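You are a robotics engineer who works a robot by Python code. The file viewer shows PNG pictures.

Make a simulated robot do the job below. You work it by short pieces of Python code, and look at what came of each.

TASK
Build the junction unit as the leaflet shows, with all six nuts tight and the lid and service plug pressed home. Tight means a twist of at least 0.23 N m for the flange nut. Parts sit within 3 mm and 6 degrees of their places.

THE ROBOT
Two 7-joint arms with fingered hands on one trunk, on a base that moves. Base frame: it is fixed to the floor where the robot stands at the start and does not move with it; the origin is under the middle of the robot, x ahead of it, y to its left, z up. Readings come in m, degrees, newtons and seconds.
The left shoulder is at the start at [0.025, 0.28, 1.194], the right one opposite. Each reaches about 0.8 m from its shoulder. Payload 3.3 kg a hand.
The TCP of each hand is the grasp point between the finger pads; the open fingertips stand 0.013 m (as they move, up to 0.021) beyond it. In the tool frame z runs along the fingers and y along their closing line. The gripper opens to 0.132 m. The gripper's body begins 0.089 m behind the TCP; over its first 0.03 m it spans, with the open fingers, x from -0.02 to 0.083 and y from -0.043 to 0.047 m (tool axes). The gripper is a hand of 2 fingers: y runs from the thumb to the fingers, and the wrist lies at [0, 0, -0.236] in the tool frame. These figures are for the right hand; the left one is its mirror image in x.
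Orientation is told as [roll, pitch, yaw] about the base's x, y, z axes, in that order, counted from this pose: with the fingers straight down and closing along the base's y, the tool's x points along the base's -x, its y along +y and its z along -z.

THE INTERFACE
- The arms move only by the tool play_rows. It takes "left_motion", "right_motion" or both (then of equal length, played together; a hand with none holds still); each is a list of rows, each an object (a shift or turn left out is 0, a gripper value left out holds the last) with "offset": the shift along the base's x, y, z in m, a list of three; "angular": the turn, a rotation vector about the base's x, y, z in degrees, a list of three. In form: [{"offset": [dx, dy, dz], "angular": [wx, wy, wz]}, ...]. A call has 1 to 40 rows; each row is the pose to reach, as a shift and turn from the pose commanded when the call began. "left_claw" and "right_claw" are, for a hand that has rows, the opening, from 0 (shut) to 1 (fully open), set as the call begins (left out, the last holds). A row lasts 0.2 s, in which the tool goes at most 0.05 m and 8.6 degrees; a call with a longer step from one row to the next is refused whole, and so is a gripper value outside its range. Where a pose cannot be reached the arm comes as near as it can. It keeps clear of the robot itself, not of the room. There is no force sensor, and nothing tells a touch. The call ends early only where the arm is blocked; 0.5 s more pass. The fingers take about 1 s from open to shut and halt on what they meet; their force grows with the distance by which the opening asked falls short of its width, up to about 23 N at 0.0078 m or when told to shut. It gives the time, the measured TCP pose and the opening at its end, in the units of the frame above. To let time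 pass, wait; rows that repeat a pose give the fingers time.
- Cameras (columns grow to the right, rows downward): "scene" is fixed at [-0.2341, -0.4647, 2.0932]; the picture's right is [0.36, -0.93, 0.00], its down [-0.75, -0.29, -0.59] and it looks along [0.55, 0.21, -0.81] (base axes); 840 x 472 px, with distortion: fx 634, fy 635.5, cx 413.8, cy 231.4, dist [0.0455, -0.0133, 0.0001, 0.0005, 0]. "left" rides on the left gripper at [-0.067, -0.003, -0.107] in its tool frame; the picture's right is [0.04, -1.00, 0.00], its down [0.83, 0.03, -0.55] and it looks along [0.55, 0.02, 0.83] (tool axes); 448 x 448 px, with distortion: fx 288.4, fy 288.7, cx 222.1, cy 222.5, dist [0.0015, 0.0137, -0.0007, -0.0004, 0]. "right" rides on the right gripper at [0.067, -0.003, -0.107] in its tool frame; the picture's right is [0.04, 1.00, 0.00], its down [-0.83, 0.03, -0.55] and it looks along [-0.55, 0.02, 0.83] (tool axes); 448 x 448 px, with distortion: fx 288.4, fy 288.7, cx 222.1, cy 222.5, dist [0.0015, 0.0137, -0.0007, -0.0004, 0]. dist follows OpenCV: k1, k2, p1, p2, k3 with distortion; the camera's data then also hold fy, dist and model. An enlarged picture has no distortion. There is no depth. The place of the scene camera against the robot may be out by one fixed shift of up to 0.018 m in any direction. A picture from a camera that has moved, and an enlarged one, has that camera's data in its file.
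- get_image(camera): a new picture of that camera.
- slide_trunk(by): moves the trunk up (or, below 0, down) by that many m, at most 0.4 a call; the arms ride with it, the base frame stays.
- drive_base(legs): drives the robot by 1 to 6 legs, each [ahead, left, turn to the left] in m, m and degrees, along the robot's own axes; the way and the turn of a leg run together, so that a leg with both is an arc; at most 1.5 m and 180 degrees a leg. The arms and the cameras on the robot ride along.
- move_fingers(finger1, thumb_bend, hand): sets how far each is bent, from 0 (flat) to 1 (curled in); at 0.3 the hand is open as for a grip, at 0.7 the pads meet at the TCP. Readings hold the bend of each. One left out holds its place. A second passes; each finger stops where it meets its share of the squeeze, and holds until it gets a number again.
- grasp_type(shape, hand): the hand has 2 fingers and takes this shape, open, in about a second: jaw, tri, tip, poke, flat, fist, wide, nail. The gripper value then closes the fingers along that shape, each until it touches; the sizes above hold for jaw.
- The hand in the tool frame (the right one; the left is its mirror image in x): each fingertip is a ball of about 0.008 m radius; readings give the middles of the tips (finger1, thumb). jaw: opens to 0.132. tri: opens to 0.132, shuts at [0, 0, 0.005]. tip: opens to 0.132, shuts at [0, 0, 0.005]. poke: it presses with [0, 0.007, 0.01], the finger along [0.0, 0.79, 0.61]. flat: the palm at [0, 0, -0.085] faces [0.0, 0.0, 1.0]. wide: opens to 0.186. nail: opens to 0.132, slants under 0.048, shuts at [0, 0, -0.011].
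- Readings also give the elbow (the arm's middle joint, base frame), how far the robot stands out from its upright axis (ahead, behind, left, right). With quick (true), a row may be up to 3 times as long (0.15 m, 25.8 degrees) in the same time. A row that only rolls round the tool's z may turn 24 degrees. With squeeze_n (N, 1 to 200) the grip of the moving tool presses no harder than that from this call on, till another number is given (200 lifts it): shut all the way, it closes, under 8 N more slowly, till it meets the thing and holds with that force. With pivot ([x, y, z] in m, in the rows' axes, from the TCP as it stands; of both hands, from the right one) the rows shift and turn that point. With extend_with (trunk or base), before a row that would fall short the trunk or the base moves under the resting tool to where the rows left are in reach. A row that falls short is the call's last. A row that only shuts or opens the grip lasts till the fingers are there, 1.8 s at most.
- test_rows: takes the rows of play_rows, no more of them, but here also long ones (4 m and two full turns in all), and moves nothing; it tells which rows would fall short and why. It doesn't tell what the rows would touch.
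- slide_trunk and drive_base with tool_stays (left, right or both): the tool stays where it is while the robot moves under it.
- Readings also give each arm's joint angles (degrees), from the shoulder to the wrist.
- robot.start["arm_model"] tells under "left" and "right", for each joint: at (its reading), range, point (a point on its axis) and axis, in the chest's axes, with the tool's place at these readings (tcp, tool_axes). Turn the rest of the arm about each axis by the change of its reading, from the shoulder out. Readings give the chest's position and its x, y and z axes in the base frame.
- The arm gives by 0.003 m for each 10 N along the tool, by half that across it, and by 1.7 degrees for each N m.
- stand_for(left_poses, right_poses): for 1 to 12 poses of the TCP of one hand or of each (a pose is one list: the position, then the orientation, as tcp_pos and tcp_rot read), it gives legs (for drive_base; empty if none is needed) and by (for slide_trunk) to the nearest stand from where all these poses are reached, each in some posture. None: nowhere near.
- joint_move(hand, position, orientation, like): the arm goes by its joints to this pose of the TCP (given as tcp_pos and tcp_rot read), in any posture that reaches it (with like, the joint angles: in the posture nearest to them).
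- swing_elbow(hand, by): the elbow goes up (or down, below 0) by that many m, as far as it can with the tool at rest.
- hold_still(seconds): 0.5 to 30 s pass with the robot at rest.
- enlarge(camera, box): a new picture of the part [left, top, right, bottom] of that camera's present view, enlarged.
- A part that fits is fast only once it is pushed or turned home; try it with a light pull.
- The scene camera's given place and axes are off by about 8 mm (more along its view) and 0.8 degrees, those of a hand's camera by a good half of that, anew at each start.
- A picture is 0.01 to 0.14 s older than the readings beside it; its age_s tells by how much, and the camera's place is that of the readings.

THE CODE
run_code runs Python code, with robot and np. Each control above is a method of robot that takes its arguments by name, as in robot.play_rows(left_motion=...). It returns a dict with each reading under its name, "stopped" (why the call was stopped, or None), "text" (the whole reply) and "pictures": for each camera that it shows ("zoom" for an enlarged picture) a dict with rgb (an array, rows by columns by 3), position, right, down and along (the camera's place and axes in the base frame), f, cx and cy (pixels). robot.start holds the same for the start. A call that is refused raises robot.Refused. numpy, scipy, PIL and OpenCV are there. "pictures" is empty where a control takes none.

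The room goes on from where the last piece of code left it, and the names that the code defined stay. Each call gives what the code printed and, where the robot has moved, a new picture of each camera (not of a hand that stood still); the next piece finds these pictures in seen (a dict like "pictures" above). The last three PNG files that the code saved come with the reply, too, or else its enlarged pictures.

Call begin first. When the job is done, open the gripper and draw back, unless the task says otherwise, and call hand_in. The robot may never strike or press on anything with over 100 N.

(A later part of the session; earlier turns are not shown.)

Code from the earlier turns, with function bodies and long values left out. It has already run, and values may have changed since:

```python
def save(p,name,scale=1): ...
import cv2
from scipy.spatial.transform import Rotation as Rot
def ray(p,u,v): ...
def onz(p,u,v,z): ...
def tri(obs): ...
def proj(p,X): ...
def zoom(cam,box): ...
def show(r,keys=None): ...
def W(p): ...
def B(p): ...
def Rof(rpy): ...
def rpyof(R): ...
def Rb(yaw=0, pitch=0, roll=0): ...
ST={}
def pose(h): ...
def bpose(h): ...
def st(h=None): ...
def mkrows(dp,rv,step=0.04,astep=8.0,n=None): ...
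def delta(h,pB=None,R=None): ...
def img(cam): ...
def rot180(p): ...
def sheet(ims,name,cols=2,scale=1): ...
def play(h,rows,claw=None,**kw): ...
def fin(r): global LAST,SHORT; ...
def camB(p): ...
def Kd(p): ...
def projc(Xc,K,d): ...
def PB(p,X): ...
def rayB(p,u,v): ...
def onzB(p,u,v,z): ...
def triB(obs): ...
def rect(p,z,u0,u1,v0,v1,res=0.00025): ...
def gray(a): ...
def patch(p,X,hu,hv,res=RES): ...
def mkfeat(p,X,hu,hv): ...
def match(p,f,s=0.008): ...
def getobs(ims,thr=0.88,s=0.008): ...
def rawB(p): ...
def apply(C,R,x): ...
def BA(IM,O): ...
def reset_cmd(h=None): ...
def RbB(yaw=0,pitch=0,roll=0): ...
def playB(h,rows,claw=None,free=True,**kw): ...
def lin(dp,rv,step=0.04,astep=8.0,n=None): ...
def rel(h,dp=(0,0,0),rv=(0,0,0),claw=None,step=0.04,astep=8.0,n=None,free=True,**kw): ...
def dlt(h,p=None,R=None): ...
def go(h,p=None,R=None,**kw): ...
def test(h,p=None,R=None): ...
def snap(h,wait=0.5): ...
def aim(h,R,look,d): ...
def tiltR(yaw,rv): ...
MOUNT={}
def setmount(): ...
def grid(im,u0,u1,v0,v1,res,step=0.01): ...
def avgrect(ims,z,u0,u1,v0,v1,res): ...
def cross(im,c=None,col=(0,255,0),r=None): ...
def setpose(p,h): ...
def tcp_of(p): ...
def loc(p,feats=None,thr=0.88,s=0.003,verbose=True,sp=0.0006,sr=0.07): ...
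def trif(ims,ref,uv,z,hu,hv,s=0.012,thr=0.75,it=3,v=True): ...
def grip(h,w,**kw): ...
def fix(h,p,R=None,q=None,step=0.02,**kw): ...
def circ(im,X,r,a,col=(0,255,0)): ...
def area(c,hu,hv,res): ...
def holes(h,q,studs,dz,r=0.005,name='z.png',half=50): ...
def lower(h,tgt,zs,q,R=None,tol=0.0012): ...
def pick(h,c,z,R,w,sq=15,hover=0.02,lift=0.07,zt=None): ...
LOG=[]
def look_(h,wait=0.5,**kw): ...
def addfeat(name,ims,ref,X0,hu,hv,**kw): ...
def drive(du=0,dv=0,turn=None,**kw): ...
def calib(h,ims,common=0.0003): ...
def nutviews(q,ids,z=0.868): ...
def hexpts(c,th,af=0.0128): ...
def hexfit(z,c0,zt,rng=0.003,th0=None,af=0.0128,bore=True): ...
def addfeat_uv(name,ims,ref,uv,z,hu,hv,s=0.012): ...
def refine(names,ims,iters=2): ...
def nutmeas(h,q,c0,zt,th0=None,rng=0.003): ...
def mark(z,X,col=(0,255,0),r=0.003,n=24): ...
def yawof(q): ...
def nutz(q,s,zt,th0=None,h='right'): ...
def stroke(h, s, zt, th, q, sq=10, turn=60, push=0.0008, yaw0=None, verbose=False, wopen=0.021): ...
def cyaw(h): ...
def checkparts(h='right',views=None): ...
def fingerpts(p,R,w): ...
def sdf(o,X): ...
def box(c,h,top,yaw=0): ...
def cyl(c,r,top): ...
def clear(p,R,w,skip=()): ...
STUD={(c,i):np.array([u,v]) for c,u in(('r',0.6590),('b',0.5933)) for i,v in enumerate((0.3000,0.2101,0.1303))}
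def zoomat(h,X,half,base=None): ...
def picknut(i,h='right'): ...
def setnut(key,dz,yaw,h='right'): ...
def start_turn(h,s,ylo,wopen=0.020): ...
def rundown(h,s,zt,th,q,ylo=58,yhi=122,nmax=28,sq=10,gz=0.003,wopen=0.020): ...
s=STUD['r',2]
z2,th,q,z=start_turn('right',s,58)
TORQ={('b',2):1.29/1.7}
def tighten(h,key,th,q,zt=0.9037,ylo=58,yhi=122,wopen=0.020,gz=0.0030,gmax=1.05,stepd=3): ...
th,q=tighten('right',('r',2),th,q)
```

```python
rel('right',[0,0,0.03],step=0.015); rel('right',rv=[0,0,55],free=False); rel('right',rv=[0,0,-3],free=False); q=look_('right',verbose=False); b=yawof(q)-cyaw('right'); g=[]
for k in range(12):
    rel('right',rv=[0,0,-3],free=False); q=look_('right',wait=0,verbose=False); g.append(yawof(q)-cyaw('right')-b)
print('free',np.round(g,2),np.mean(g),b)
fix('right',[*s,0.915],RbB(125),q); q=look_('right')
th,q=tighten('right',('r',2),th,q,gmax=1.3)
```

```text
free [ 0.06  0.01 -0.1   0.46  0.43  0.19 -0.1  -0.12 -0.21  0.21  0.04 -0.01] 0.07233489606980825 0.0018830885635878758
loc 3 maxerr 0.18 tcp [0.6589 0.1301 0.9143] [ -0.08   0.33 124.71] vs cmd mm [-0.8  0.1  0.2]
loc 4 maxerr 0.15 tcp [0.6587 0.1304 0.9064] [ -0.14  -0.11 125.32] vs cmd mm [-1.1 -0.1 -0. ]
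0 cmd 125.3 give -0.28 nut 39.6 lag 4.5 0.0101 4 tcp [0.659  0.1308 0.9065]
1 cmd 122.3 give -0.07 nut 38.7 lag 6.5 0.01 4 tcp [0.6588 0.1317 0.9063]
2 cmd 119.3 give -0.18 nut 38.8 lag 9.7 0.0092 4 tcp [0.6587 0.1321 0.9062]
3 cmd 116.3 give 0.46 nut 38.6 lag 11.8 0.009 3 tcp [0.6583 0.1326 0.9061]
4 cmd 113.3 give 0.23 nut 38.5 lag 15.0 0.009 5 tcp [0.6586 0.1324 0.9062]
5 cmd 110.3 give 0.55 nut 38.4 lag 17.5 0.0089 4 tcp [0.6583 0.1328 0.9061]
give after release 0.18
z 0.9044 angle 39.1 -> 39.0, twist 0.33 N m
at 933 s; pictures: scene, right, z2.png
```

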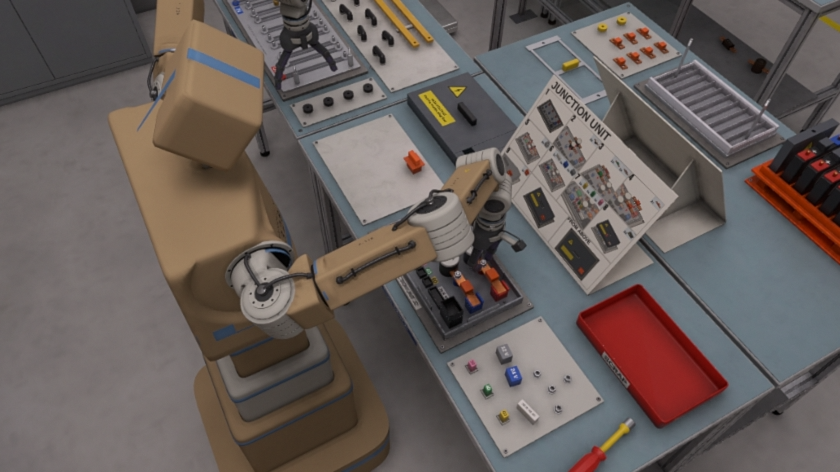

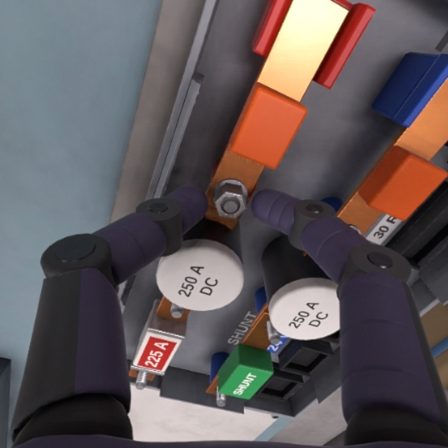

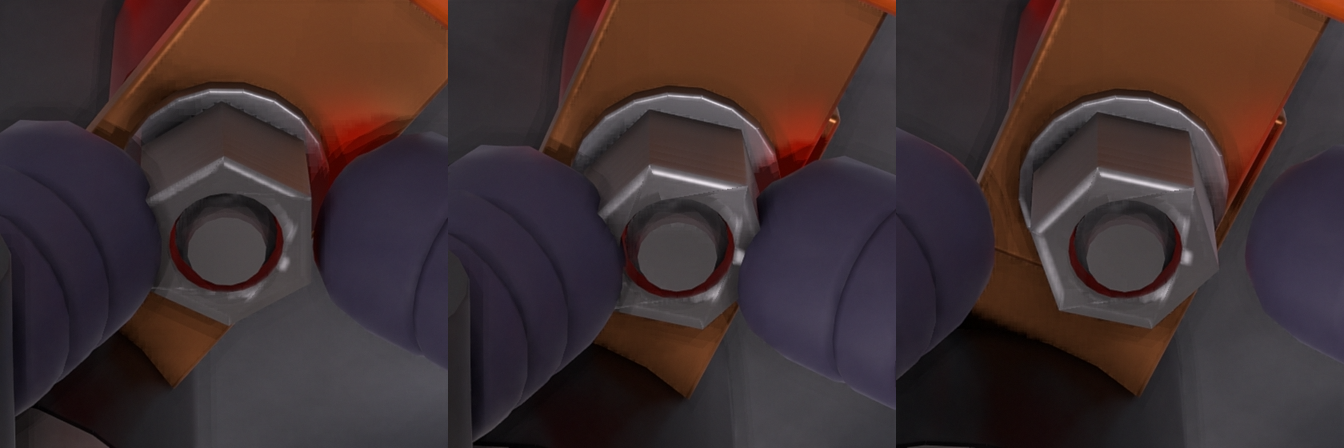

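```python
def gapmm(z):
    """gap between the fingertips along the row band through the nut, from the purple mask"""
    a=z['rgb'].astype(int); m=(a[...,2]>a[...,1]+10)&(a[...,0]>a[...,1])&(a[...,2]>a[...,0])&(a.sum(2)<330)
    m=cv2.morphologyEx(m.astype(np.uint8),cv2.MORPH_OPEN,np.ones((9,9),np.uint8))
    n,lab=cv2.connectedComponents(m); H_,W_=m.shape
    L=np.unique(lab[:,0]);R_=np.unique(lab[:,-1]); L=L[L>0];R_=R_[R_>0]
    if not len(L) or not len(R_): return np.nan
    xl=np.where(np.isin(lab,L))[1].max(); xr=np.where(np.isin(lab,R_))[1].min()
    return (xr-xl)*0.1305/z['f']*1000
def bite(h,key,y,q,zc,th,turn,wopen=0.020,astep=4,lean=0):
    s=STUD[key]; tg=np.r_[s,zc]; R=Rot.from_rotvec([lean,0,0],degrees=True).as_matrix()@RbB(y)
    tg=tg+np.array([0,0,-0.005])-R[:,2]*0.005
    fix(h,tg,R,q,free=False); q=look_(h,verbose=False)
    for k in range(2):
        e=tg-tcp_of(q)[0]
        if np.abs(e).max()<0.0004: break
        rel(h,e*0.8,free=False); q=look_(h,verbose=False)
    y0=yawof(q); p0=tcp_of(q)[0]
    grip(h,0,squeeze_n=200); q=look_(h,wait=1.0,verbose=False); za=zoomat(h,[*s,0.901],38,q)
    print('closed: gap %.1f open %.4f'%(gapmm(za),ST[h+'_opening']),'tcp',p0,'shift',(tcp_of(q)[0]-p0)*1e3,'dyaw %.2f'%(yawof(q)-y0),ST[h+'_bend'])
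    rel(h,rv=[0,0,-turn],astep=astep,free=False); yr=bpose(h)[1][2]; q=look_(h,wait=0,verbose=False); zb=zoomat(h,[*s,0.901],38,q); y1=yawof(q); p1=tcp_of(q)[0]
    q=look_(h,wait=1.0,verbose=False); y2=yawof(q)
    grip(h,wopen); q=look_(h,verbose=False); y3=yawof(q)
    z2,th2,lat,im,z=nutz(q,s,0.9037,h=h)
    print('turned: gap %.1f'%gapmm(zb),'shift',(p1-tcp_of(q)[0])*1e3,'give %.2f later %.2f'%(y1-y3,y2-y3),'nut %.1f -> %.1f (%.1f) z %.4f'%(th,th2,(th-th2+10)%60-10,z2),'yaw %.1f'%y3)
    BI.extend([za,zb,z]); sheet(BI[-9:],'z2.png',3)
    return th2,q
BI=[]
th,q=bite('right',('r',2),127,q,0.9064,th,27)
```

```text
closed: gap 10.7 open 0.0114 tcp [0.6592 0.1307 0.9068] shift [-1.3898  0.7266 -0.1444] dyaw -0.26 [0.66, 0.67]
turned: gap 5.3 shift [-1.0451  5.3537 -0.9206] give 0.54 later 0.36 nut 39.0 -> 40.2 (-1.2) z 0.9045 yaw 99.8
at 943 s; pictures: scene, right, z2.png
```

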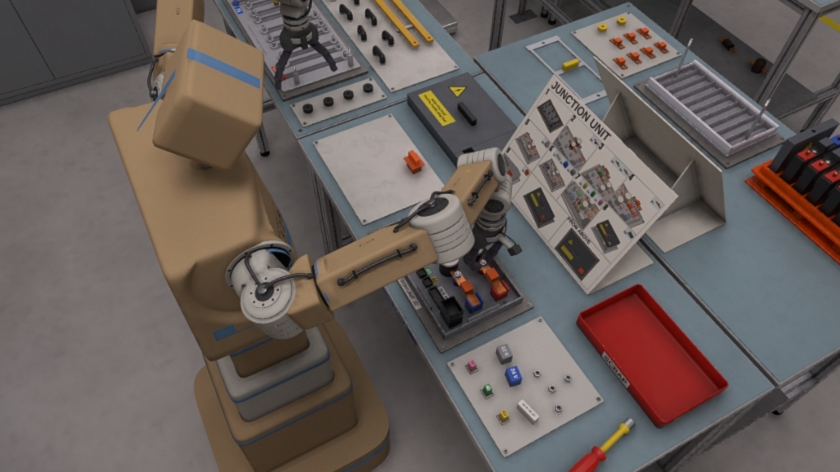

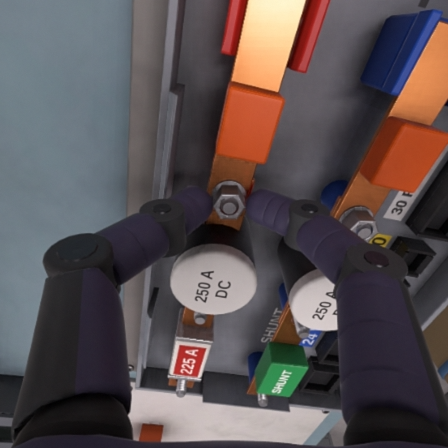

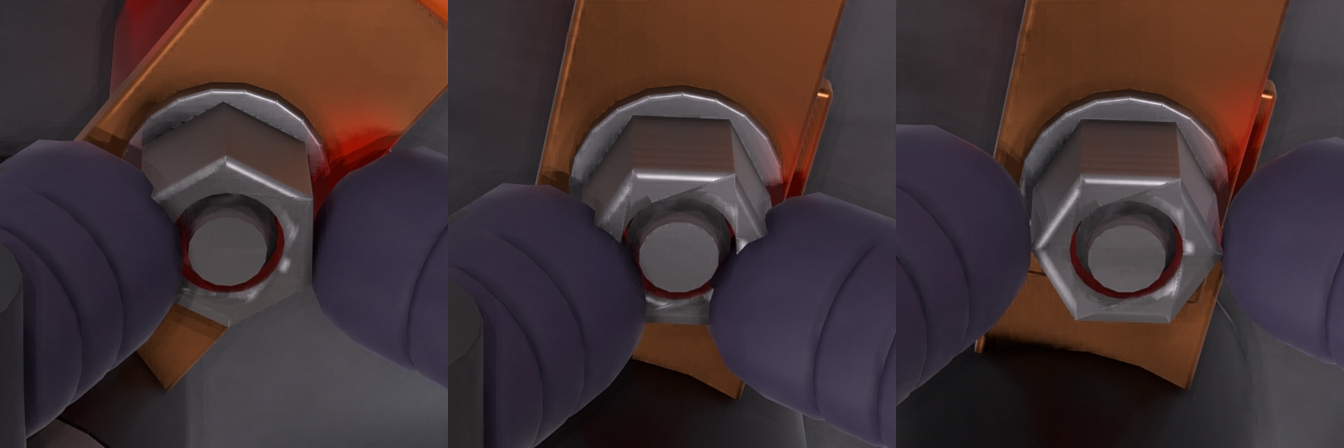

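```python
rel('right',[0,0,0.06],step=0.015)
go('right',[0.60,0.20,0.97],RbB(90),claw=0.009/0.132)
Rl=tiltR(90,[-56,0,0]); pl=np.array([0.60,0.36,1.03]); print(test('left',pl,Rl))
Rl=tiltR(90,[-50,0,0])
t_,Rm=MOUNT['left']; cam=np.array([0.60,0.50,0.975]); pl=cam-Rl@t_; print(pl,test('left',pl,Rl))
```

```text
every row is in reach
[0.5963 0.3855 0.9584] every row is in reach
at 945 s; pictures: scene, right
```

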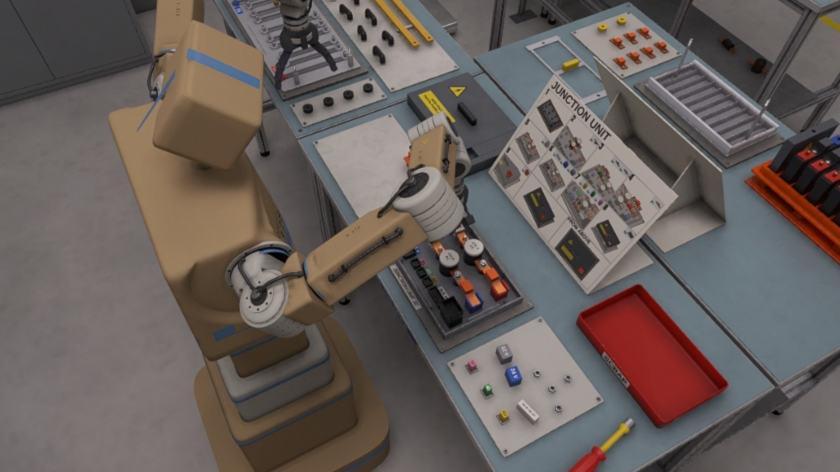

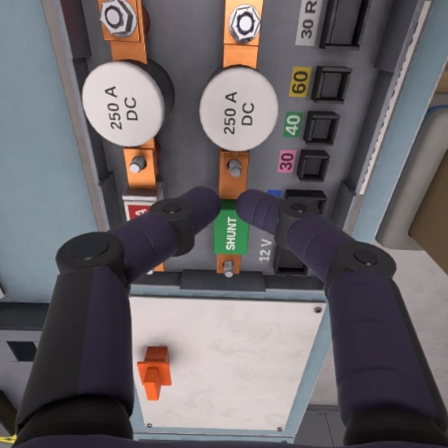

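```python
cam=np.array([0.60,0.43,0.975]); pl=cam-Rl@t_
go('left',pl+[0,0.08,0.06],Rl); go('left',pl,Rl,step=0.02)
qr=look_('right'); tr,Rr=tcp_of(qr)
ql=look_('left'); z=zoomat('left',tr+[0,0,0.0],45,ql)
def sideview(z,c,hw,z0,z1,res=0.00008,axis='u'):
    xs=np.arange(-hw,hw,res); zs_=np.arange(z1,z0,-res)
    X=np.zeros((len(zs_),len(xs),3)); X[...,0]=c[0];X[...,1]=c[1]; X[...,0 if axis=='u' else 1]+=xs[None]; X[...,2]=zs_[:,None]
    m=PB(z,X).astype(np.float32); im=cv2.remap(np.ascontiguousarray(z['rgb']),m[...,0],m[...,1],cv2.INTER_CUBIC)
    im=np.ascontiguousarray((255*(im/255.)**0.6).astype(np.uint8))
    for k in np.arange(np.ceil((z0-c[2])/0.002)*0.002,z1-c[2],0.002):
        y=int(round((z1-c[2]-k)/res)); cv2.line(im,(0,y),(10,y),(255,255,0),1); cv2.putText(im,'%d'%round(k*1000),(12,y+4),0,0.35,(255,255,0),1)
    for k in np.arange(-np.floor(hw/0.005)*0.005,hw,0.005):
        x=int(round((k+hw)/res)); cv2.line(im,(x,im.shape[0]-10),(x,im.shape[0]),(255,255,0),1); cv2.putText(im,'%d'%round(k*1000),(x-6,im.shape[0]-14),0,0.35,(255,255,0),1)
    return im
t=[sideview(z,tr,0.035,tr[2]-0.022,tr[2]+0.014)]
print(ST['right_fingertips'])
grip('right',0.02); qr=look_('right'); tr,Rr=tcp_of(qr); z=zoomat('left',tr,45,ql); t.append(sideview(z,tr,0.035,tr[2]-0.022,tr[2]+0.014)); print(ST['right_fingertips'])
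rel('right',rv=[0,0,-90],claw=0.009/0.132); qr=look_('right'); tr,Rr=tcp_of(qr); z=zoomat('left',tr,45,ql); t.append(sideview(z,tr,0.035,tr[2]-0.022,tr[2]+0.014))
sheet(t,'z.png',2)
```

```text
loc 7 maxerr 0.06 tcp [0.5982 0.1994 0.97  ] [-0.2  -0.07 90.05] vs cmd mm [-1.7 -0.6  0. ]
loc 3 maxerr 0.13 tcp [0.5951 0.3147 0.9597] [-0.47 49.82 89.55] vs cmd mm [-0.9 -0.6  0.7]
[[-0.0002, 0.0125, 0.0048], [-0.0001, -0.0133, 0.0052]]
loc 7 maxerr 0.06 tcp [0.5988 0.2001 0.9697] [-0.22 -0.14 90.08] vs cmd mm [-1.1  0.1 -0.3]
[[0.0002, 0.0184, 0.0049], [0.0001, -0.0191, 0.0054]]
loc 9 maxerr 0.10 tcp [0.5997 0.2003 0.9704] [-0.09  0.29  0.17] vs cmd mm [-0.3  0.1  0.5]
at 956 s; pictures: scene, right, left, z.png
```

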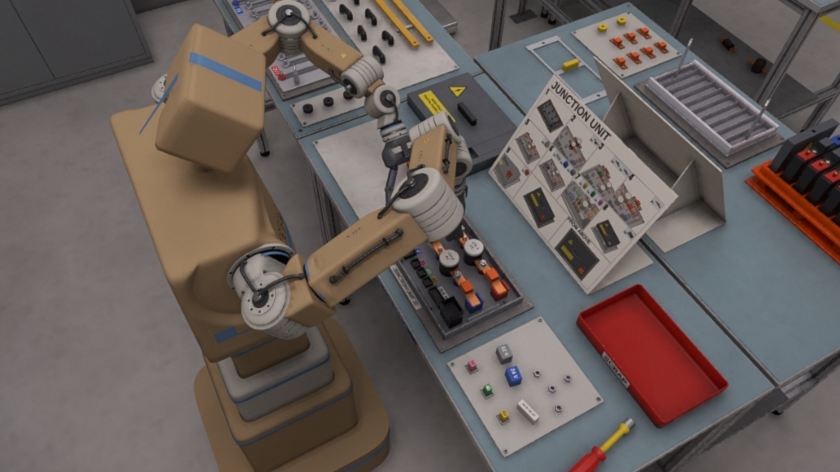

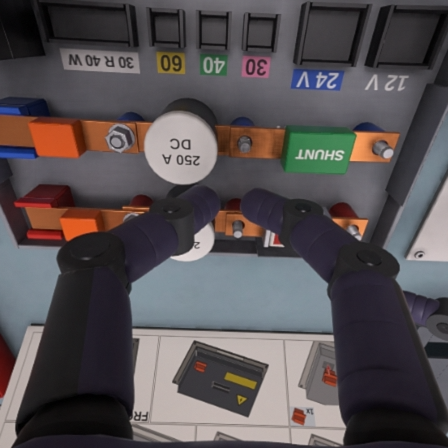

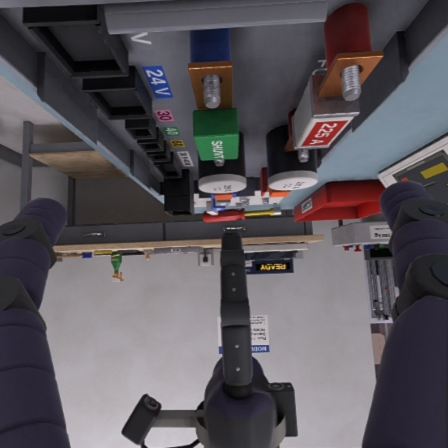

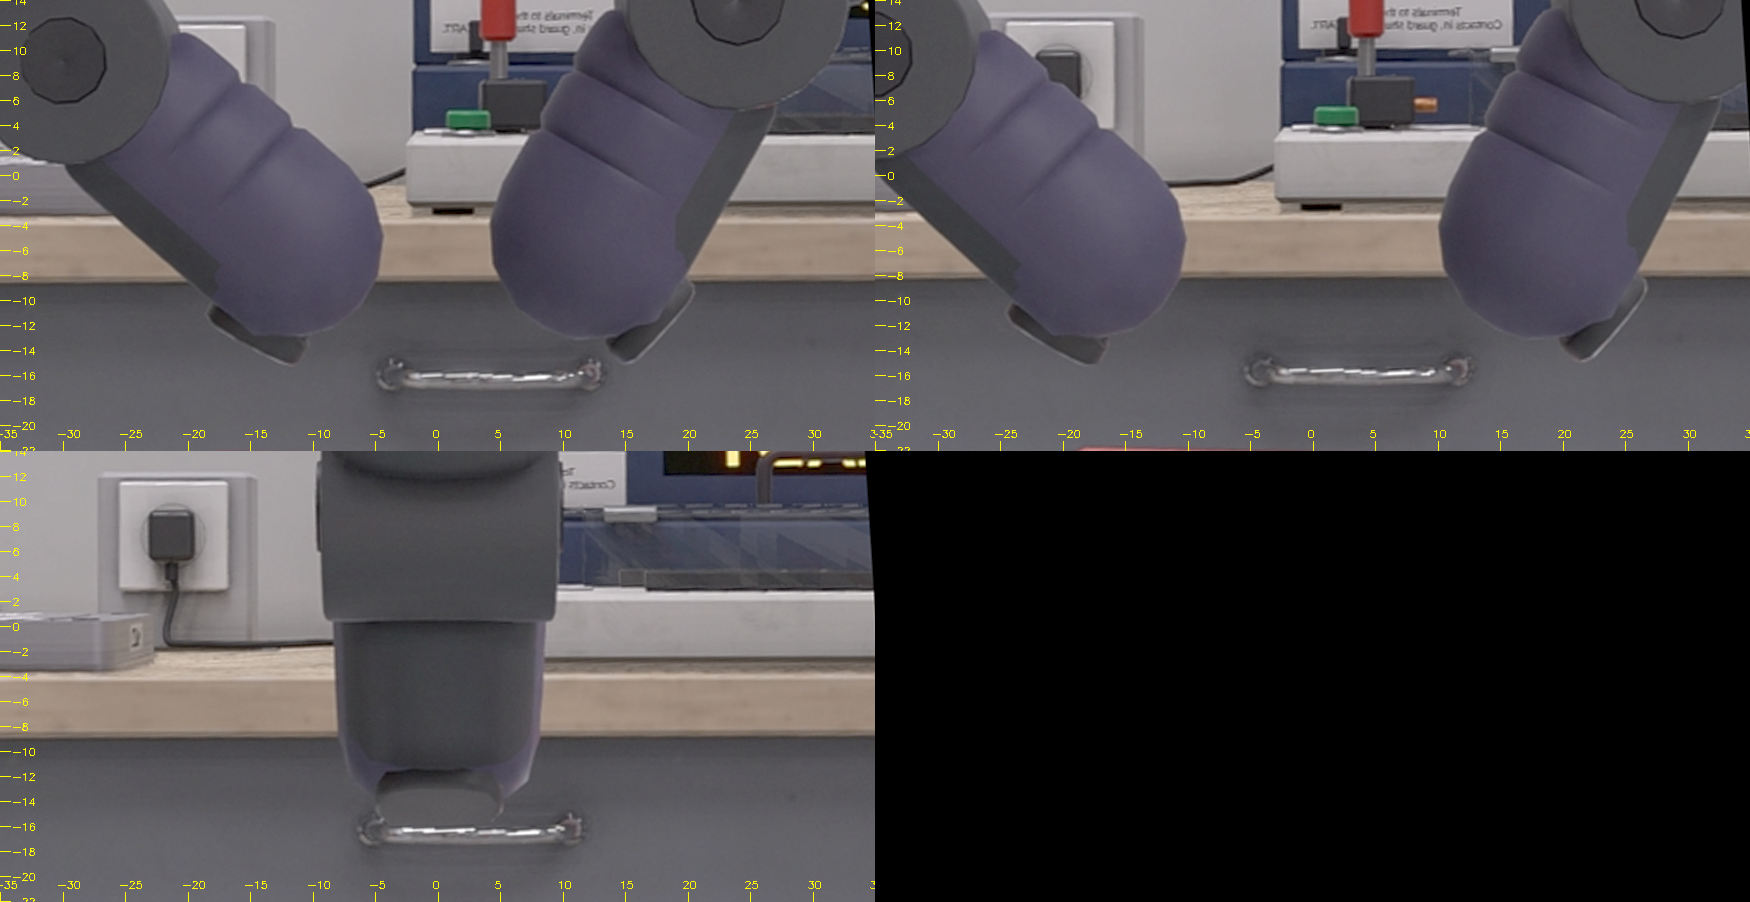

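```python
go('left',pl+[-0.03,0.14,0.08],Rl)
s=STUD['r',2]
go('right',[*s,0.96],RbB(128),claw=0.020/0.132); q=look_('right',verbose=False)
fix('right',[*s,0.918],RbB(128),q,step=0.01); q=look_('right')
BI=[]
th,q=bite('right',('r',2),128,q,0.9078,th,35)
```

```text
loc 4 maxerr 0.15 tcp [0.6601 0.1295 0.9181] [  0.05  -0.02 127.95] vs cmd mm [ 0.2 -0.2  0.5]
closed: gap 7.7 open 0.0087 tcp [0.6591 0.1301 0.9076] shift [ 0.0608 -0.0622 -0.4897] dyaw 0.03 [0.68, 0.67]
turned: gap 7.7 shift [ 0.2631  0.4718 -0.9457] give 0.30 later 0.22 nut 40.2 -> 19.0 (21.2) z 0.9042 yaw 93.0
at 973 s; pictures: scene, right, left, z2.png
```

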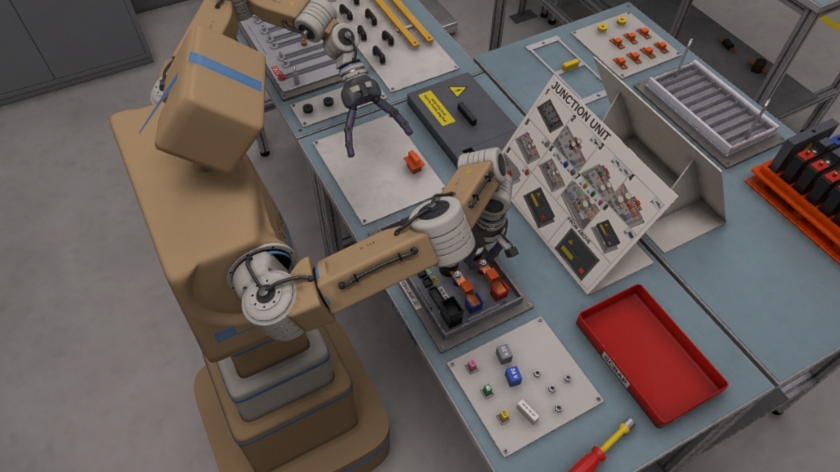

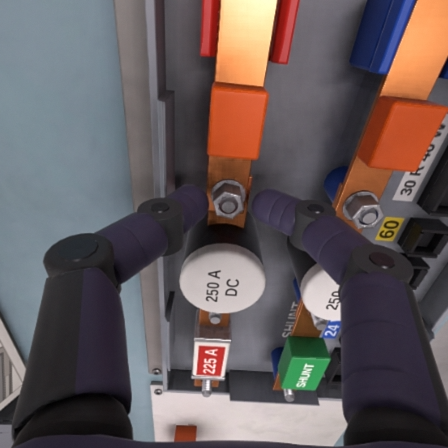

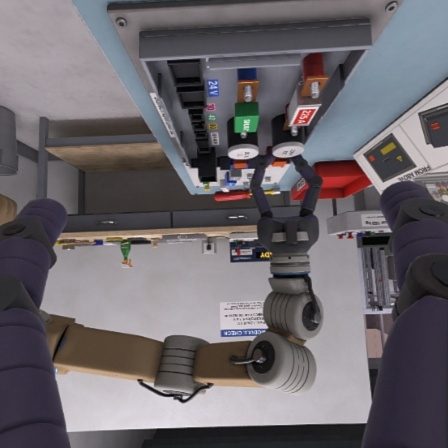

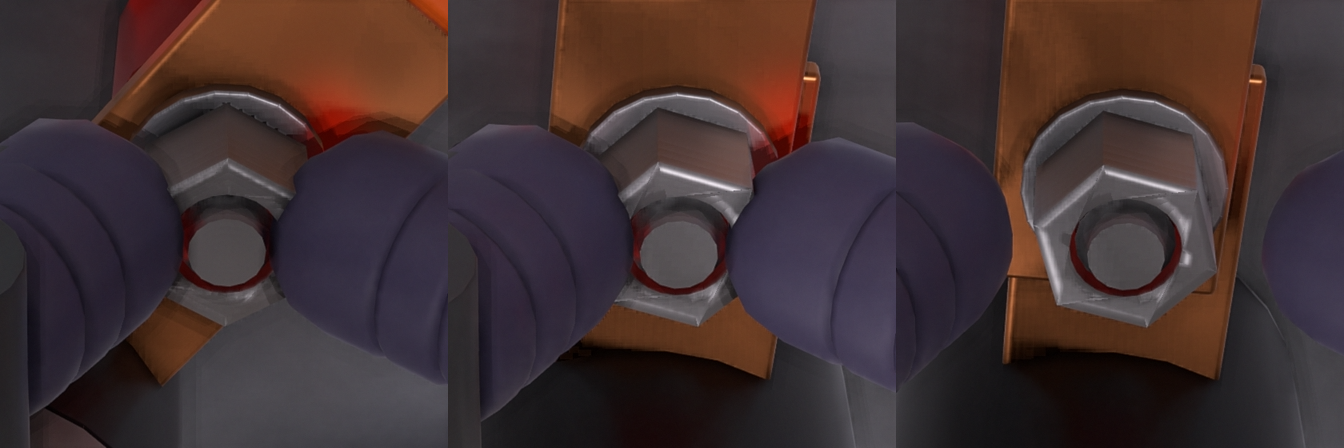

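```python
def flat(th,ymax=128):
    y=th+90; return y+60*np.floor((ymax-y)/60)
for k in range(3):
    y=flat(th); th,q=bite('right',('r',2),y+2,q,0.9080,th,min(30,y+2-52))
```

```text
closed: gap 7.2 open 0.0088 tcp [0.6593 0.13   0.9079] shift [ 0.0937  0.1694 -0.6326] dyaw -0.04 [0.68, 0.68]
turned: gap nan shift [-1.1988 -7.2729  3.0886] give -0.53 later -0.55 nut 19.0 -> 15.8 (3.2) z 0.9041 yaw 81.3
closed: gap 7.3 open 0.0096 tcp [0.6592 0.1302 0.9075] shift [ 0.2334  0.0845 -0.6948] dyaw -0.01 [0.68, 0.67]
turned: gap nan shift [-1.7583 -6.9596  3.169 ] give -0.44 later -0.42 nut 15.8 -> 16.5 (-0.7) z 0.9041 yaw 77.6
closed: gap 7.3 open 0.0094 tcp [0.6594 0.1301 0.9077] shift [-0.0491  0.2488 -0.3281] dyaw -0.04 [0.68, 0.67]
turned: gap nan shift [-0.7598  1.1814  4.2931] give 0.64 later 0.12 nut 16.5 -> 16.7 (-0.2) z 0.9040 yaw 78.7
at 1006 s; pictures: scene, right, z2.png
```

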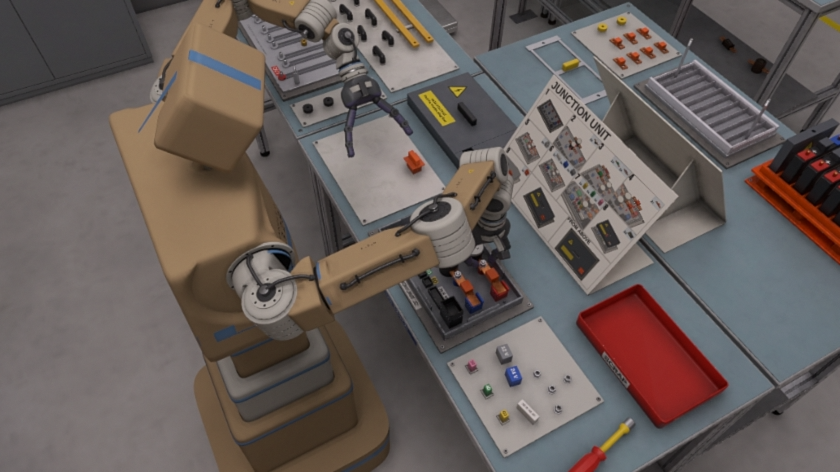

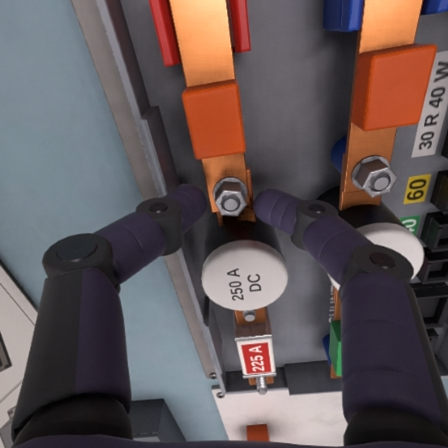

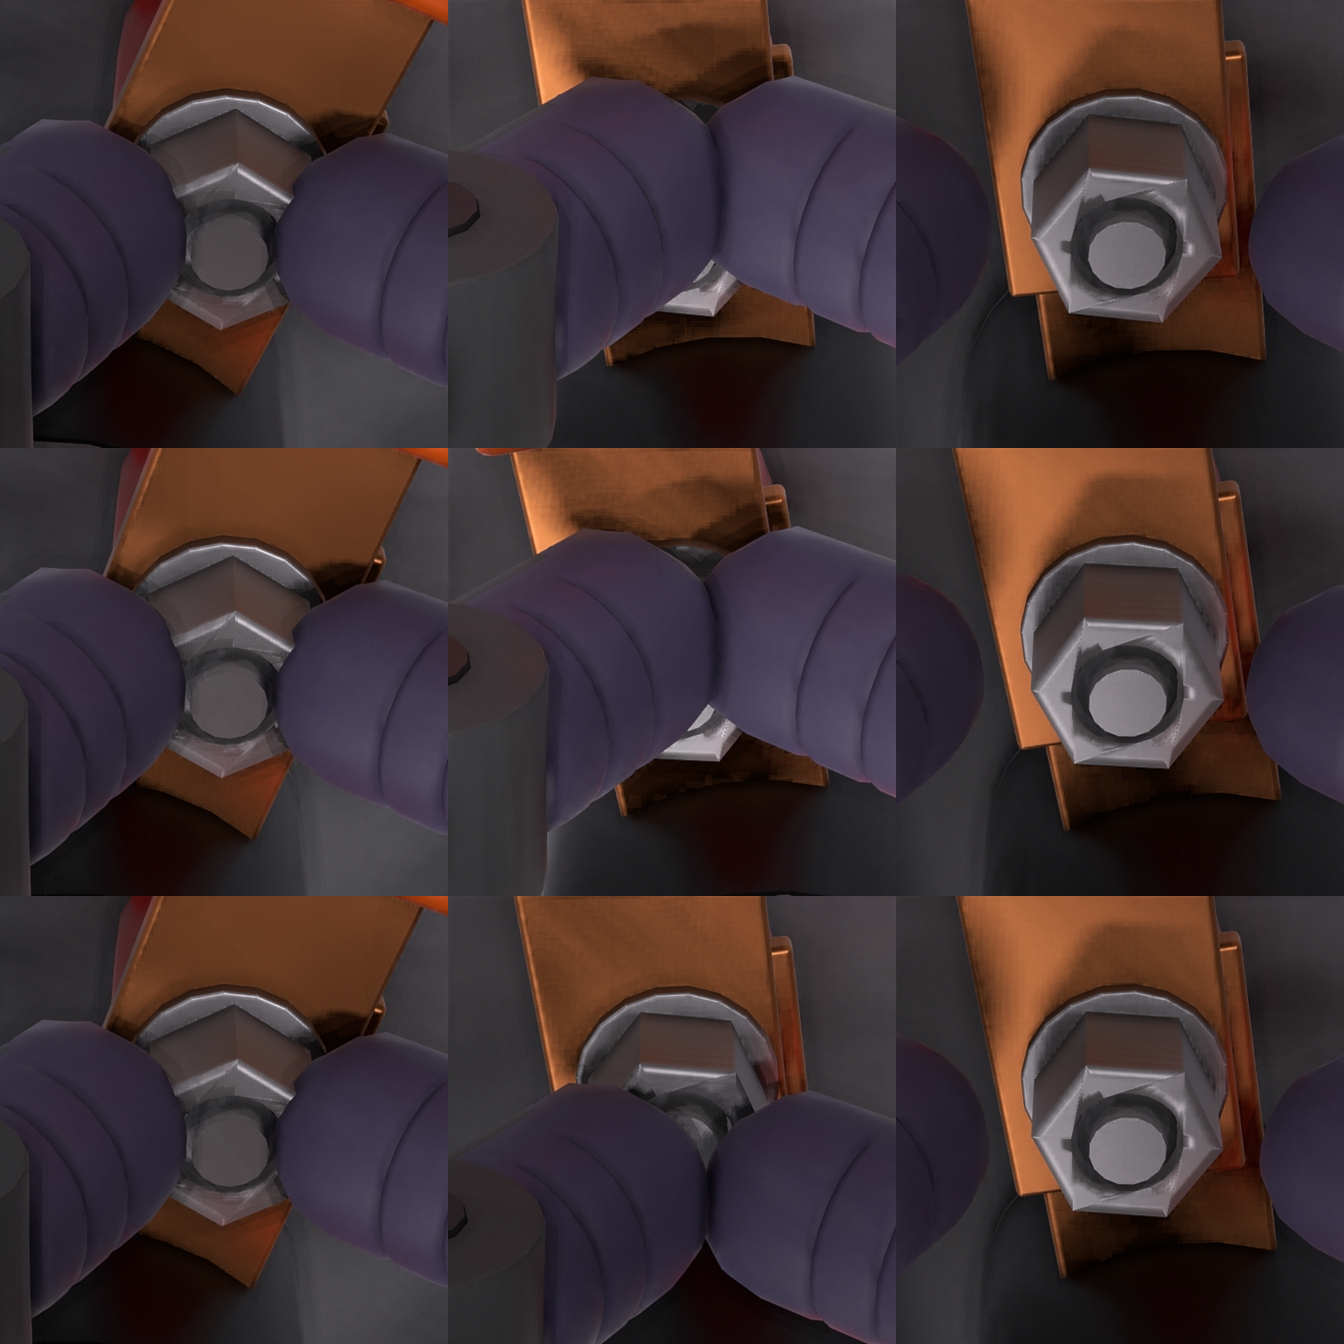

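```python
BI=[]
for k in range(3):
    y=flat(th,124); th,q=bite('right',('r',2),y+4,q,0.9076,th,20,astep=24)
```

```text
closed: gap 7.2 open 0.0083 tcp [0.6585 0.1305 0.908 ] shift [ 0.3885 -0.061  -0.4988] dyaw -0.08 [0.68, 0.67]
turned: gap 7.4 shift [ 0.0381 -0.1719 -0.4678] give 0.17 later 0.36 nut 16.7 -> 15.9 (0.8) z 0.9042 yaw 90.5
closed: gap 7.1 open 0.0109 tcp [0.6592 0.1307 0.9079] shift [ 0.0697 -0.0002 -0.2198] dyaw -0.06 [0.68, 0.67]
turned: gap 7.3 shift [-0.16    0.9303  0.5241] give 0.37 later -0.07 nut 15.9 -> 15.2 (0.7) z 0.9041 yaw 89.8
closed: gap 7.0 open 0.0095 tcp [0.6596 0.1302 0.9078] shift [-0.3228  0.0656 -0.4481] dyaw -0.04 [0.68, 0.67]
turned: gap 7.4 shift [ 0.3135 -0.1123  0.3748] give -0.00 later -0.03 nut 15.2 -> 15.4 (-0.2) z 0.9041 yaw 89.2
at 1037 s; pictures: scene, right, z2.png
```

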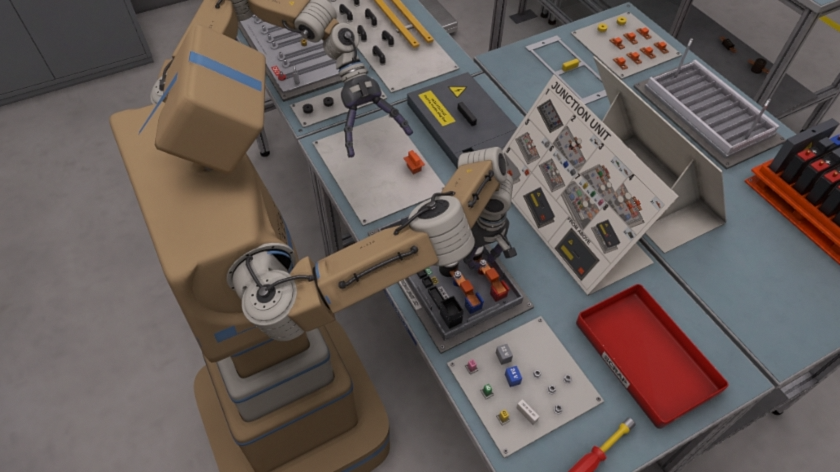

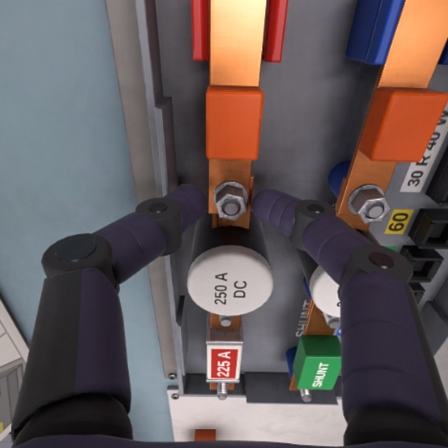

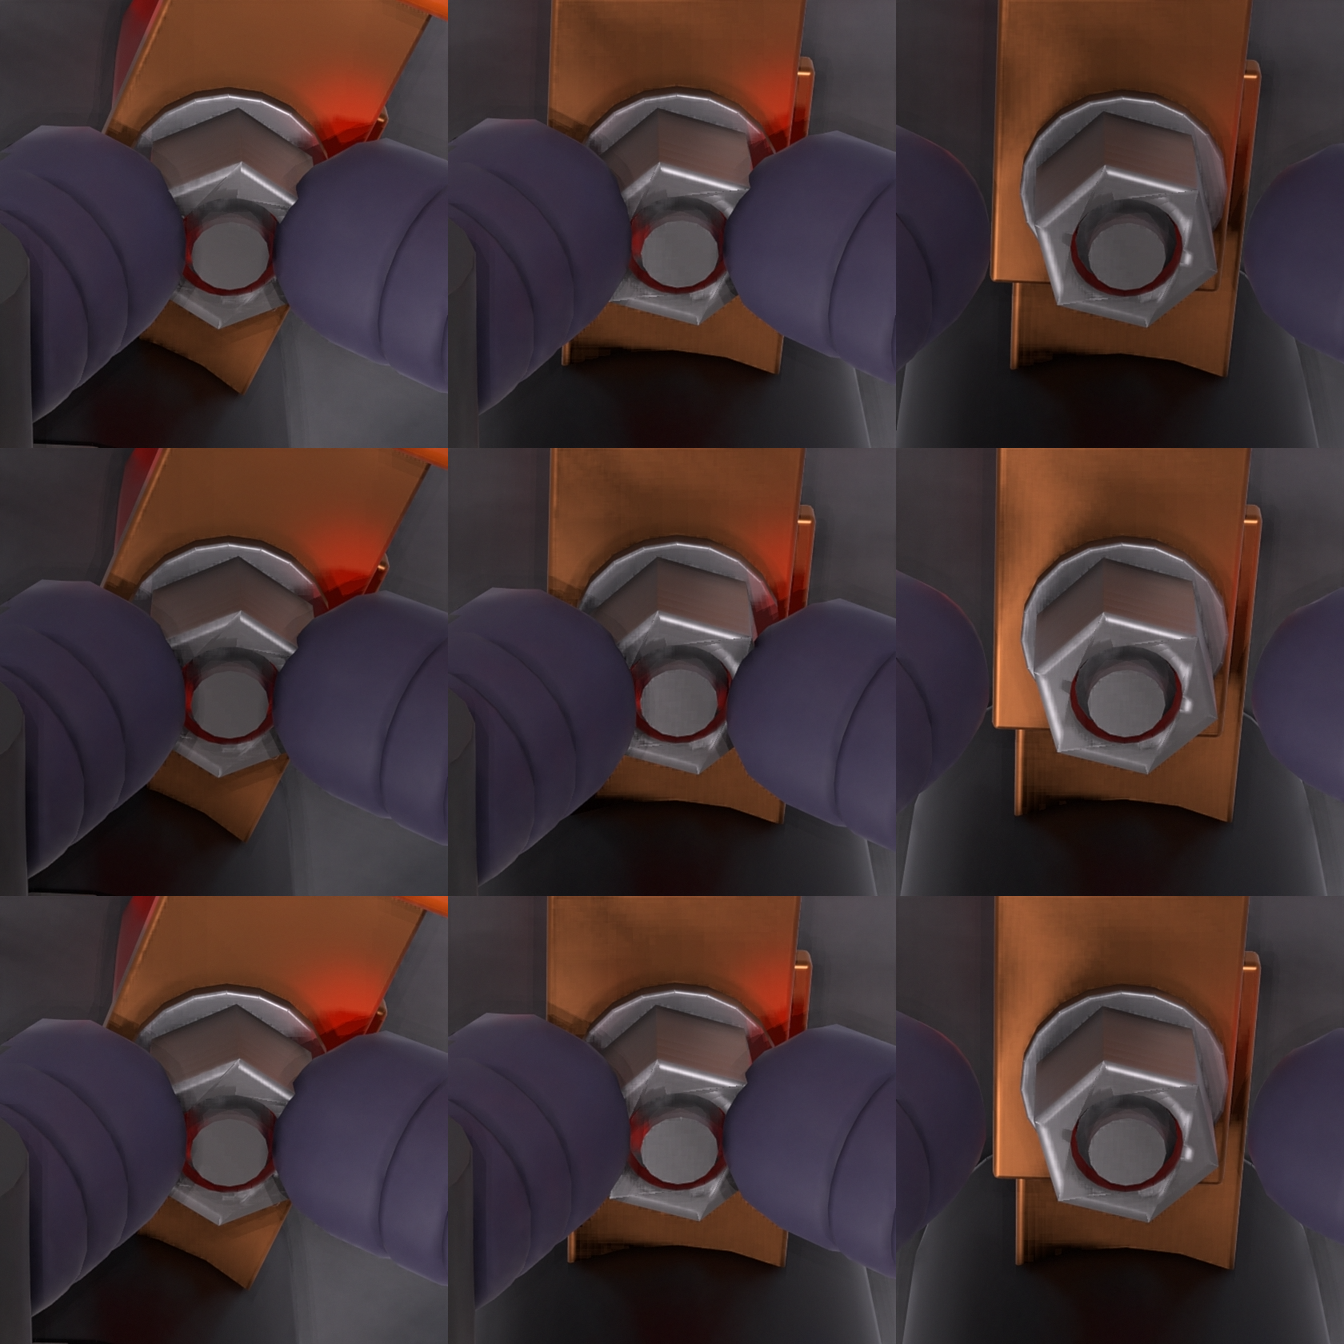

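```python
h='right'
def ry(): return bpose(h)[1][2]-cyaw(h)
# friction: grip at 10 N, drag along the flats, see how far the arm is held back
def drag(key,th,q,sq,d,zc=0.9074):
    s=STUD[key]; y=flat(th,124); R=RbB(y); ex=R[:,0]*np.sign(d)
    tg=np.r_[s,zc]-ex*0.0012
    fix(h,tg,R,q,free=False); q=look_(h,verbose=False); rel(h,tg-tcp_of(q)[0],free=False)
    grip(h,0,squeeze_n=sq); q=look_(h,verbose=False); p0=tcp_of(q)[0]; out=[]; tot=0
    for k in range(8):
        rel(h,ex*0.001,free=False); tot+=1; q=look_(h,wait=0,verbose=False); m=(tcp_of(q)[0]-p0)@ex*1e3; out.append((tot,round(m,2)))
        if m>2.4: break
    q=look_(h,wait=1,verbose=False); m2=(tcp_of(q)[0]-p0)@ex*1e3
    grip(h,0.020); q=look_(h,verbose=False); m3=(tcp_of(q)[0]-p0)@ex*1e3
    print('sq',sq,'commanded vs moved mm',[(a,float(b)) for a,b in out],'later %.2f released %.2f'%(m2,m3))
    return q
q=drag(('r',2),th,q,10,1); q=drag(('r',2),th,q,200,-1)
fix(h,[*STUD['r',2],0.9078],None,q); rel(h,[0,0,0.035],step=0.012); 
rows=[]
for k in range(10):
    rel(h,rv=[0,0,-3],free=False); a=ry(); j=ST['right_joint angles'][6]; fin(robot.hold_still(seconds=1)); b_=ry(); rel(h); c_=ry(); rows.append([a,b_,c_,j,ST['right_joint angles'][6]])
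print(np.round(rows,2))
```

```text
sq 10 commanded vs moved mm [(1, 0.07), (2, 0.58), (3, 0.91), (4, 1.37), (5, 1.42), (6, 1.63), (7, 3.92)] later 4.13 released 7.07
sq 200 commanded vs moved mm [(1, 0.0), (2, 0.4), (3, 0.49), (4, 0.82), (5, 0.93), (6, 1.18), (7, 1.19), (8, 1.37)] later 1.43 released 7.12
[[ -0.11  -0.11  -0.11 -50.9  -51.  ]
 [ -0.01  -0.01  -0.01 -48.   -48.  ]
 [ -0.11  -0.11  -0.11 -45.8  -45.8 ]
 [ -0.01  -0.01  -0.01 -43.   -43.1 ]
 [ -0.11  -0.11  -0.11 -40.4  -40.6 ]
 [ -0.21  -0.21  -0.21 -36.7  -36.7 ]
 [ -0.31  -0.21  -0.21 -33.8  -33.8 ]
 [ -0.01   0.09   0.09 -29.8  -29.8 ]
 [ -0.01  -0.01  -0.01 -27.   -27.1 ]
 [ -0.01   0.09   0.09 -24.4  -24.4 ]]
at 1075 s; pictures: scene, right
```

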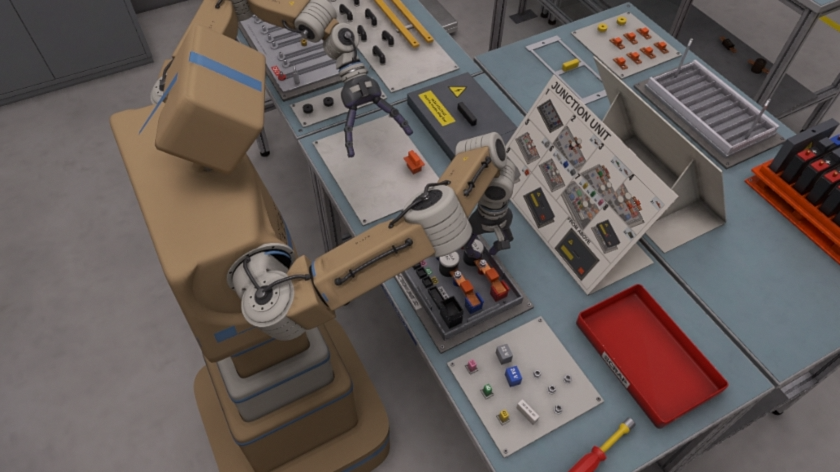

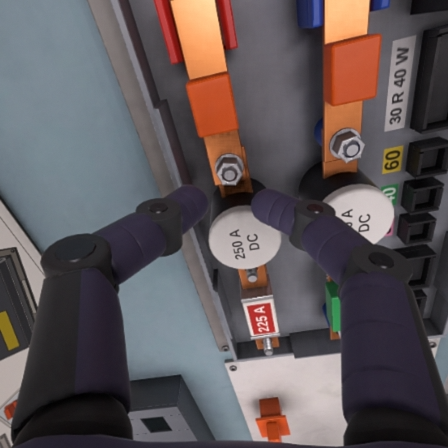

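```python
def ramp(h,key,y,q,zc,n,closed,stepd=1.0,wopen=0.020):
    s=STUD[key]; tg=np.r_[s,zc]
    fix(h,tg,RbB(y),q,free=False); q=look_(h,verbose=False)
    for k in range(2):
        e=tg-tcp_of(q)[0]
        if np.abs(e).max()<0.0004: break
        rel(h,e*0.8,free=False); q=look_(h,verbose=False)
    if closed: grip(h,0,squeeze_n=200)
    g=[]
    for k in range(n):
        rel(h,rv=[0,0,-stepd],free=False); g.append(bpose(h)[1][2]-cyaw(h))
    q=look_(h,wait=0,verbose=False); zb=zoomat(h,[*s,0.901],38,q); y1=yawof(q)
    grip(h,wopen); q=look_(h,verbose=False)
    return np.array(g),q,zb,y1-yawof(q)
s=STUD['r',2]; y=flat(th,124)
q=look_(h); fix(h,[*s,0.918],RbB(y+2),q); q=look_(h); t=[]
for closed in (0,1,0,1):
    g,q,zb,d=ramp(h,('r',2),y+2,q,0.9077,18,closed); z2,th,lat,im,z=nutz(q,s,0.9037); t.append(zb)
    print(closed,np.round(g,1),'mean %.2f last8 %.2f'%(g.mean(),g[-8:].mean()),'release %.2f nut %.1f'%(d,th))
sheet(t,'z.png',4)
```

```text
loc 5 maxerr 0.14 tcp [0.6591 0.1305 0.9423] [ 0.14  0.21 75.53] vs cmd mm [-0.5 -0.4  0.5]
loc 4 maxerr 0.12 tcp [0.6589 0.1297 0.918 ] [  0.25  -0.38 107.06] vs cmd mm [-0.6 -0.9  0.6]
0 [ 0.1 -0.1  0.2  0.1  0.2  0.2 -0.1  0.   0.   0.  -0.1  0.2  0.  -0.1  0.1  0.   0.2  0.3] mean 0.10 last8 0.11 release 0.33 nut 14.5
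1 [0.  0.  0.3 0.2 0.3 0.5 0.1 0.4 0.4 0.  0.3 0.5 0.3 0.3 0.2 0.5 0.2 0.5] mean 0.29 last8 0.36 release 0.36 nut 16.7
0 [ 0.1 -0.   0.2  0.1 -0.   0.1  0.1  0.2  0.2 -0.   0.2  0.1 -0.   0.1  0.3  0.3  0.1  0.3] mean 0.09 last8 0.13 release 0.16 nut 14.5
1 [0.2 0.1 0.3 0.2 0.4 0.4 0.5 0.2 0.2 0.5 0.1 0.4 0.3 0.4 0.2 0.7 0.5 0.3] mean 0.32 last8 0.36 release 0.29 nut 15.1
at 1129 s; pictures: scene, right, z.png
```

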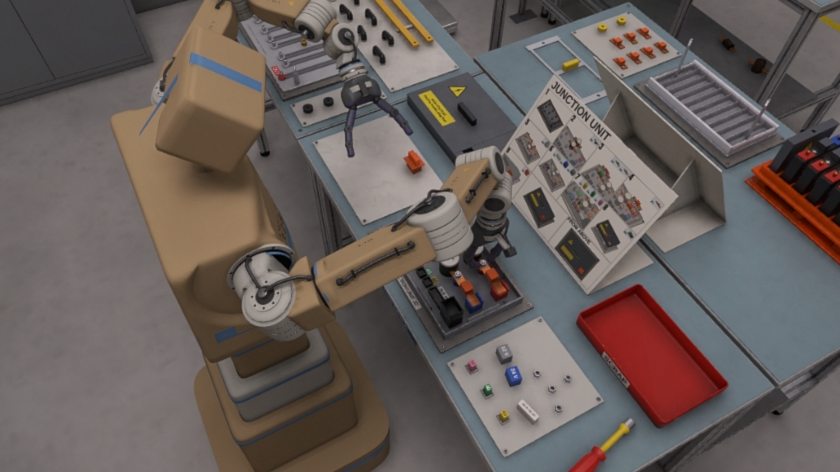

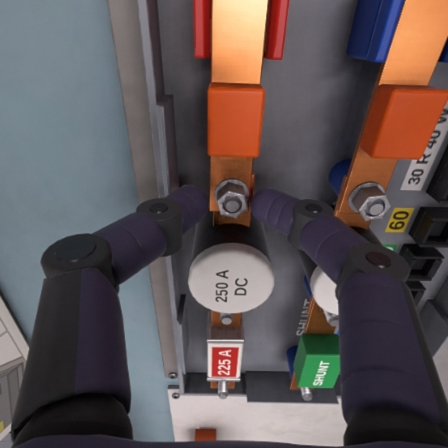

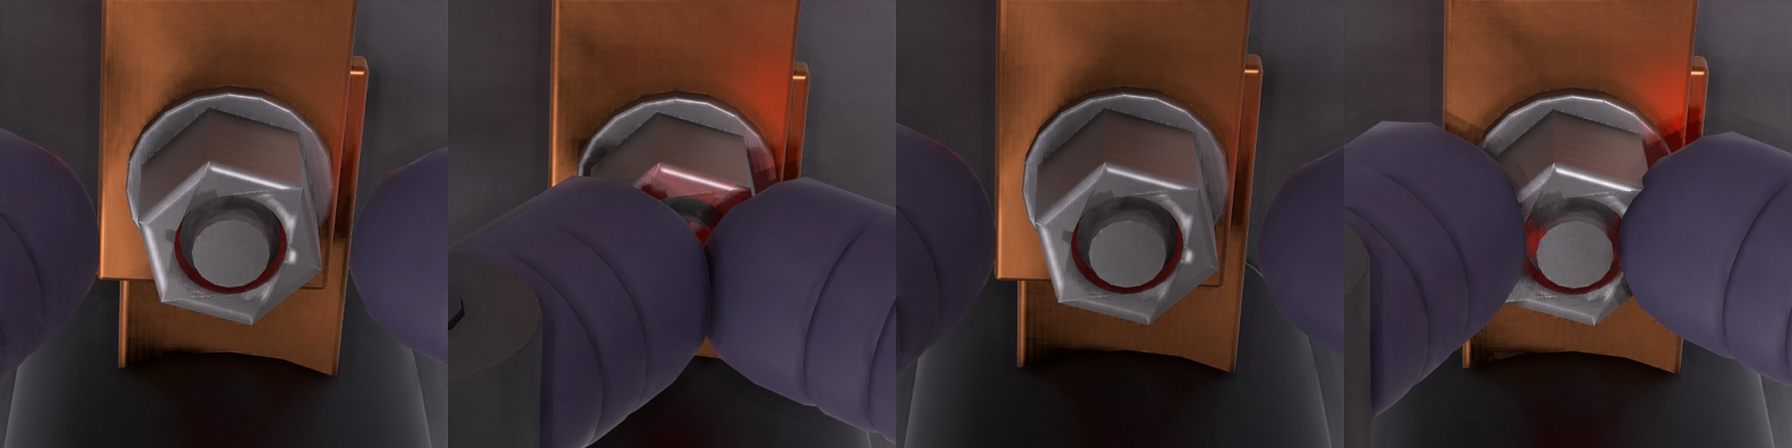

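```python
idx=[i for i,p in enumerate(LOG) if p['h']=='right'][-50:]
for i in idx:
    p=LOG[i]; t_,R_=tcp_of(p); cp,cR=p['cmd']; e=R_.T@(t_-cp)*1e3; rv=R_.T@Rot.from_matrix(R_@cR.T).as_rotvec(degrees=True)
    if abs(e[0])>1.5: print(i,'tool-frame offset mm',e.round(2),'rot deg',rv.round(2))
```

```text
362 tool-frame offset mm [ 3.45  0.97 -4.82] rot deg [-0.01  0.13  0.1 ]
367 tool-frame offset mm [-1.95  0.11 -1.  ] rot deg [-0.14 -0.12  0.21]
368 tool-frame offset mm [-2.62  0.23 -1.02] rot deg [-0.09 -0.19  0.16]
369 tool-frame offset mm [-3.16  0.14 -0.99] rot deg [-0.04 -0.32  0.04]
370 tool-frame offset mm [-4.11  0.14 -0.96] rot deg [-0.04 -0.32  0.04]
371 tool-frame offset mm [-4.9   0.14 -0.95] rot deg [-0.04 -0.34  0.03]
372 tool-frame offset mm [-3.6   0.12 -0.74] rot deg [ 0.21 -0.22 -0.06]
373 tool-frame offset mm [-3.4   0.12 -0.73] rot deg [ 0.25 -0.21 -0.06]
379 tool-frame offset mm [ 1.97 -0.25 -0.13] rot deg [ 0.05 -0.09  0.21]
380 tool-frame offset mm [ 2.65 -0.16  0.08] rot deg [ 0.1  -0.06  0.21]
381 tool-frame offset mm [ 3.53 -0.18 -0.14] rot deg [ 0.07 -0.04  0.26]
382 tool-frame offset mm [ 4.29 -0.08 -0.19] rot deg [0.12 0.03 0.27]
383 tool-frame offset mm [ 5.27 -0.14 -0.36] rot deg [0.06 0.08 0.33]
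384 tool-frame offset mm [ 6.09 -0.04 -0.33] rot deg [0.09 0.13 0.34]
385 tool-frame offset mm [ 6.03 -0.03 -0.35] rot deg [0.11 0.14 0.35]
at 1129 s; pictures: none, as the robot has not moved
```

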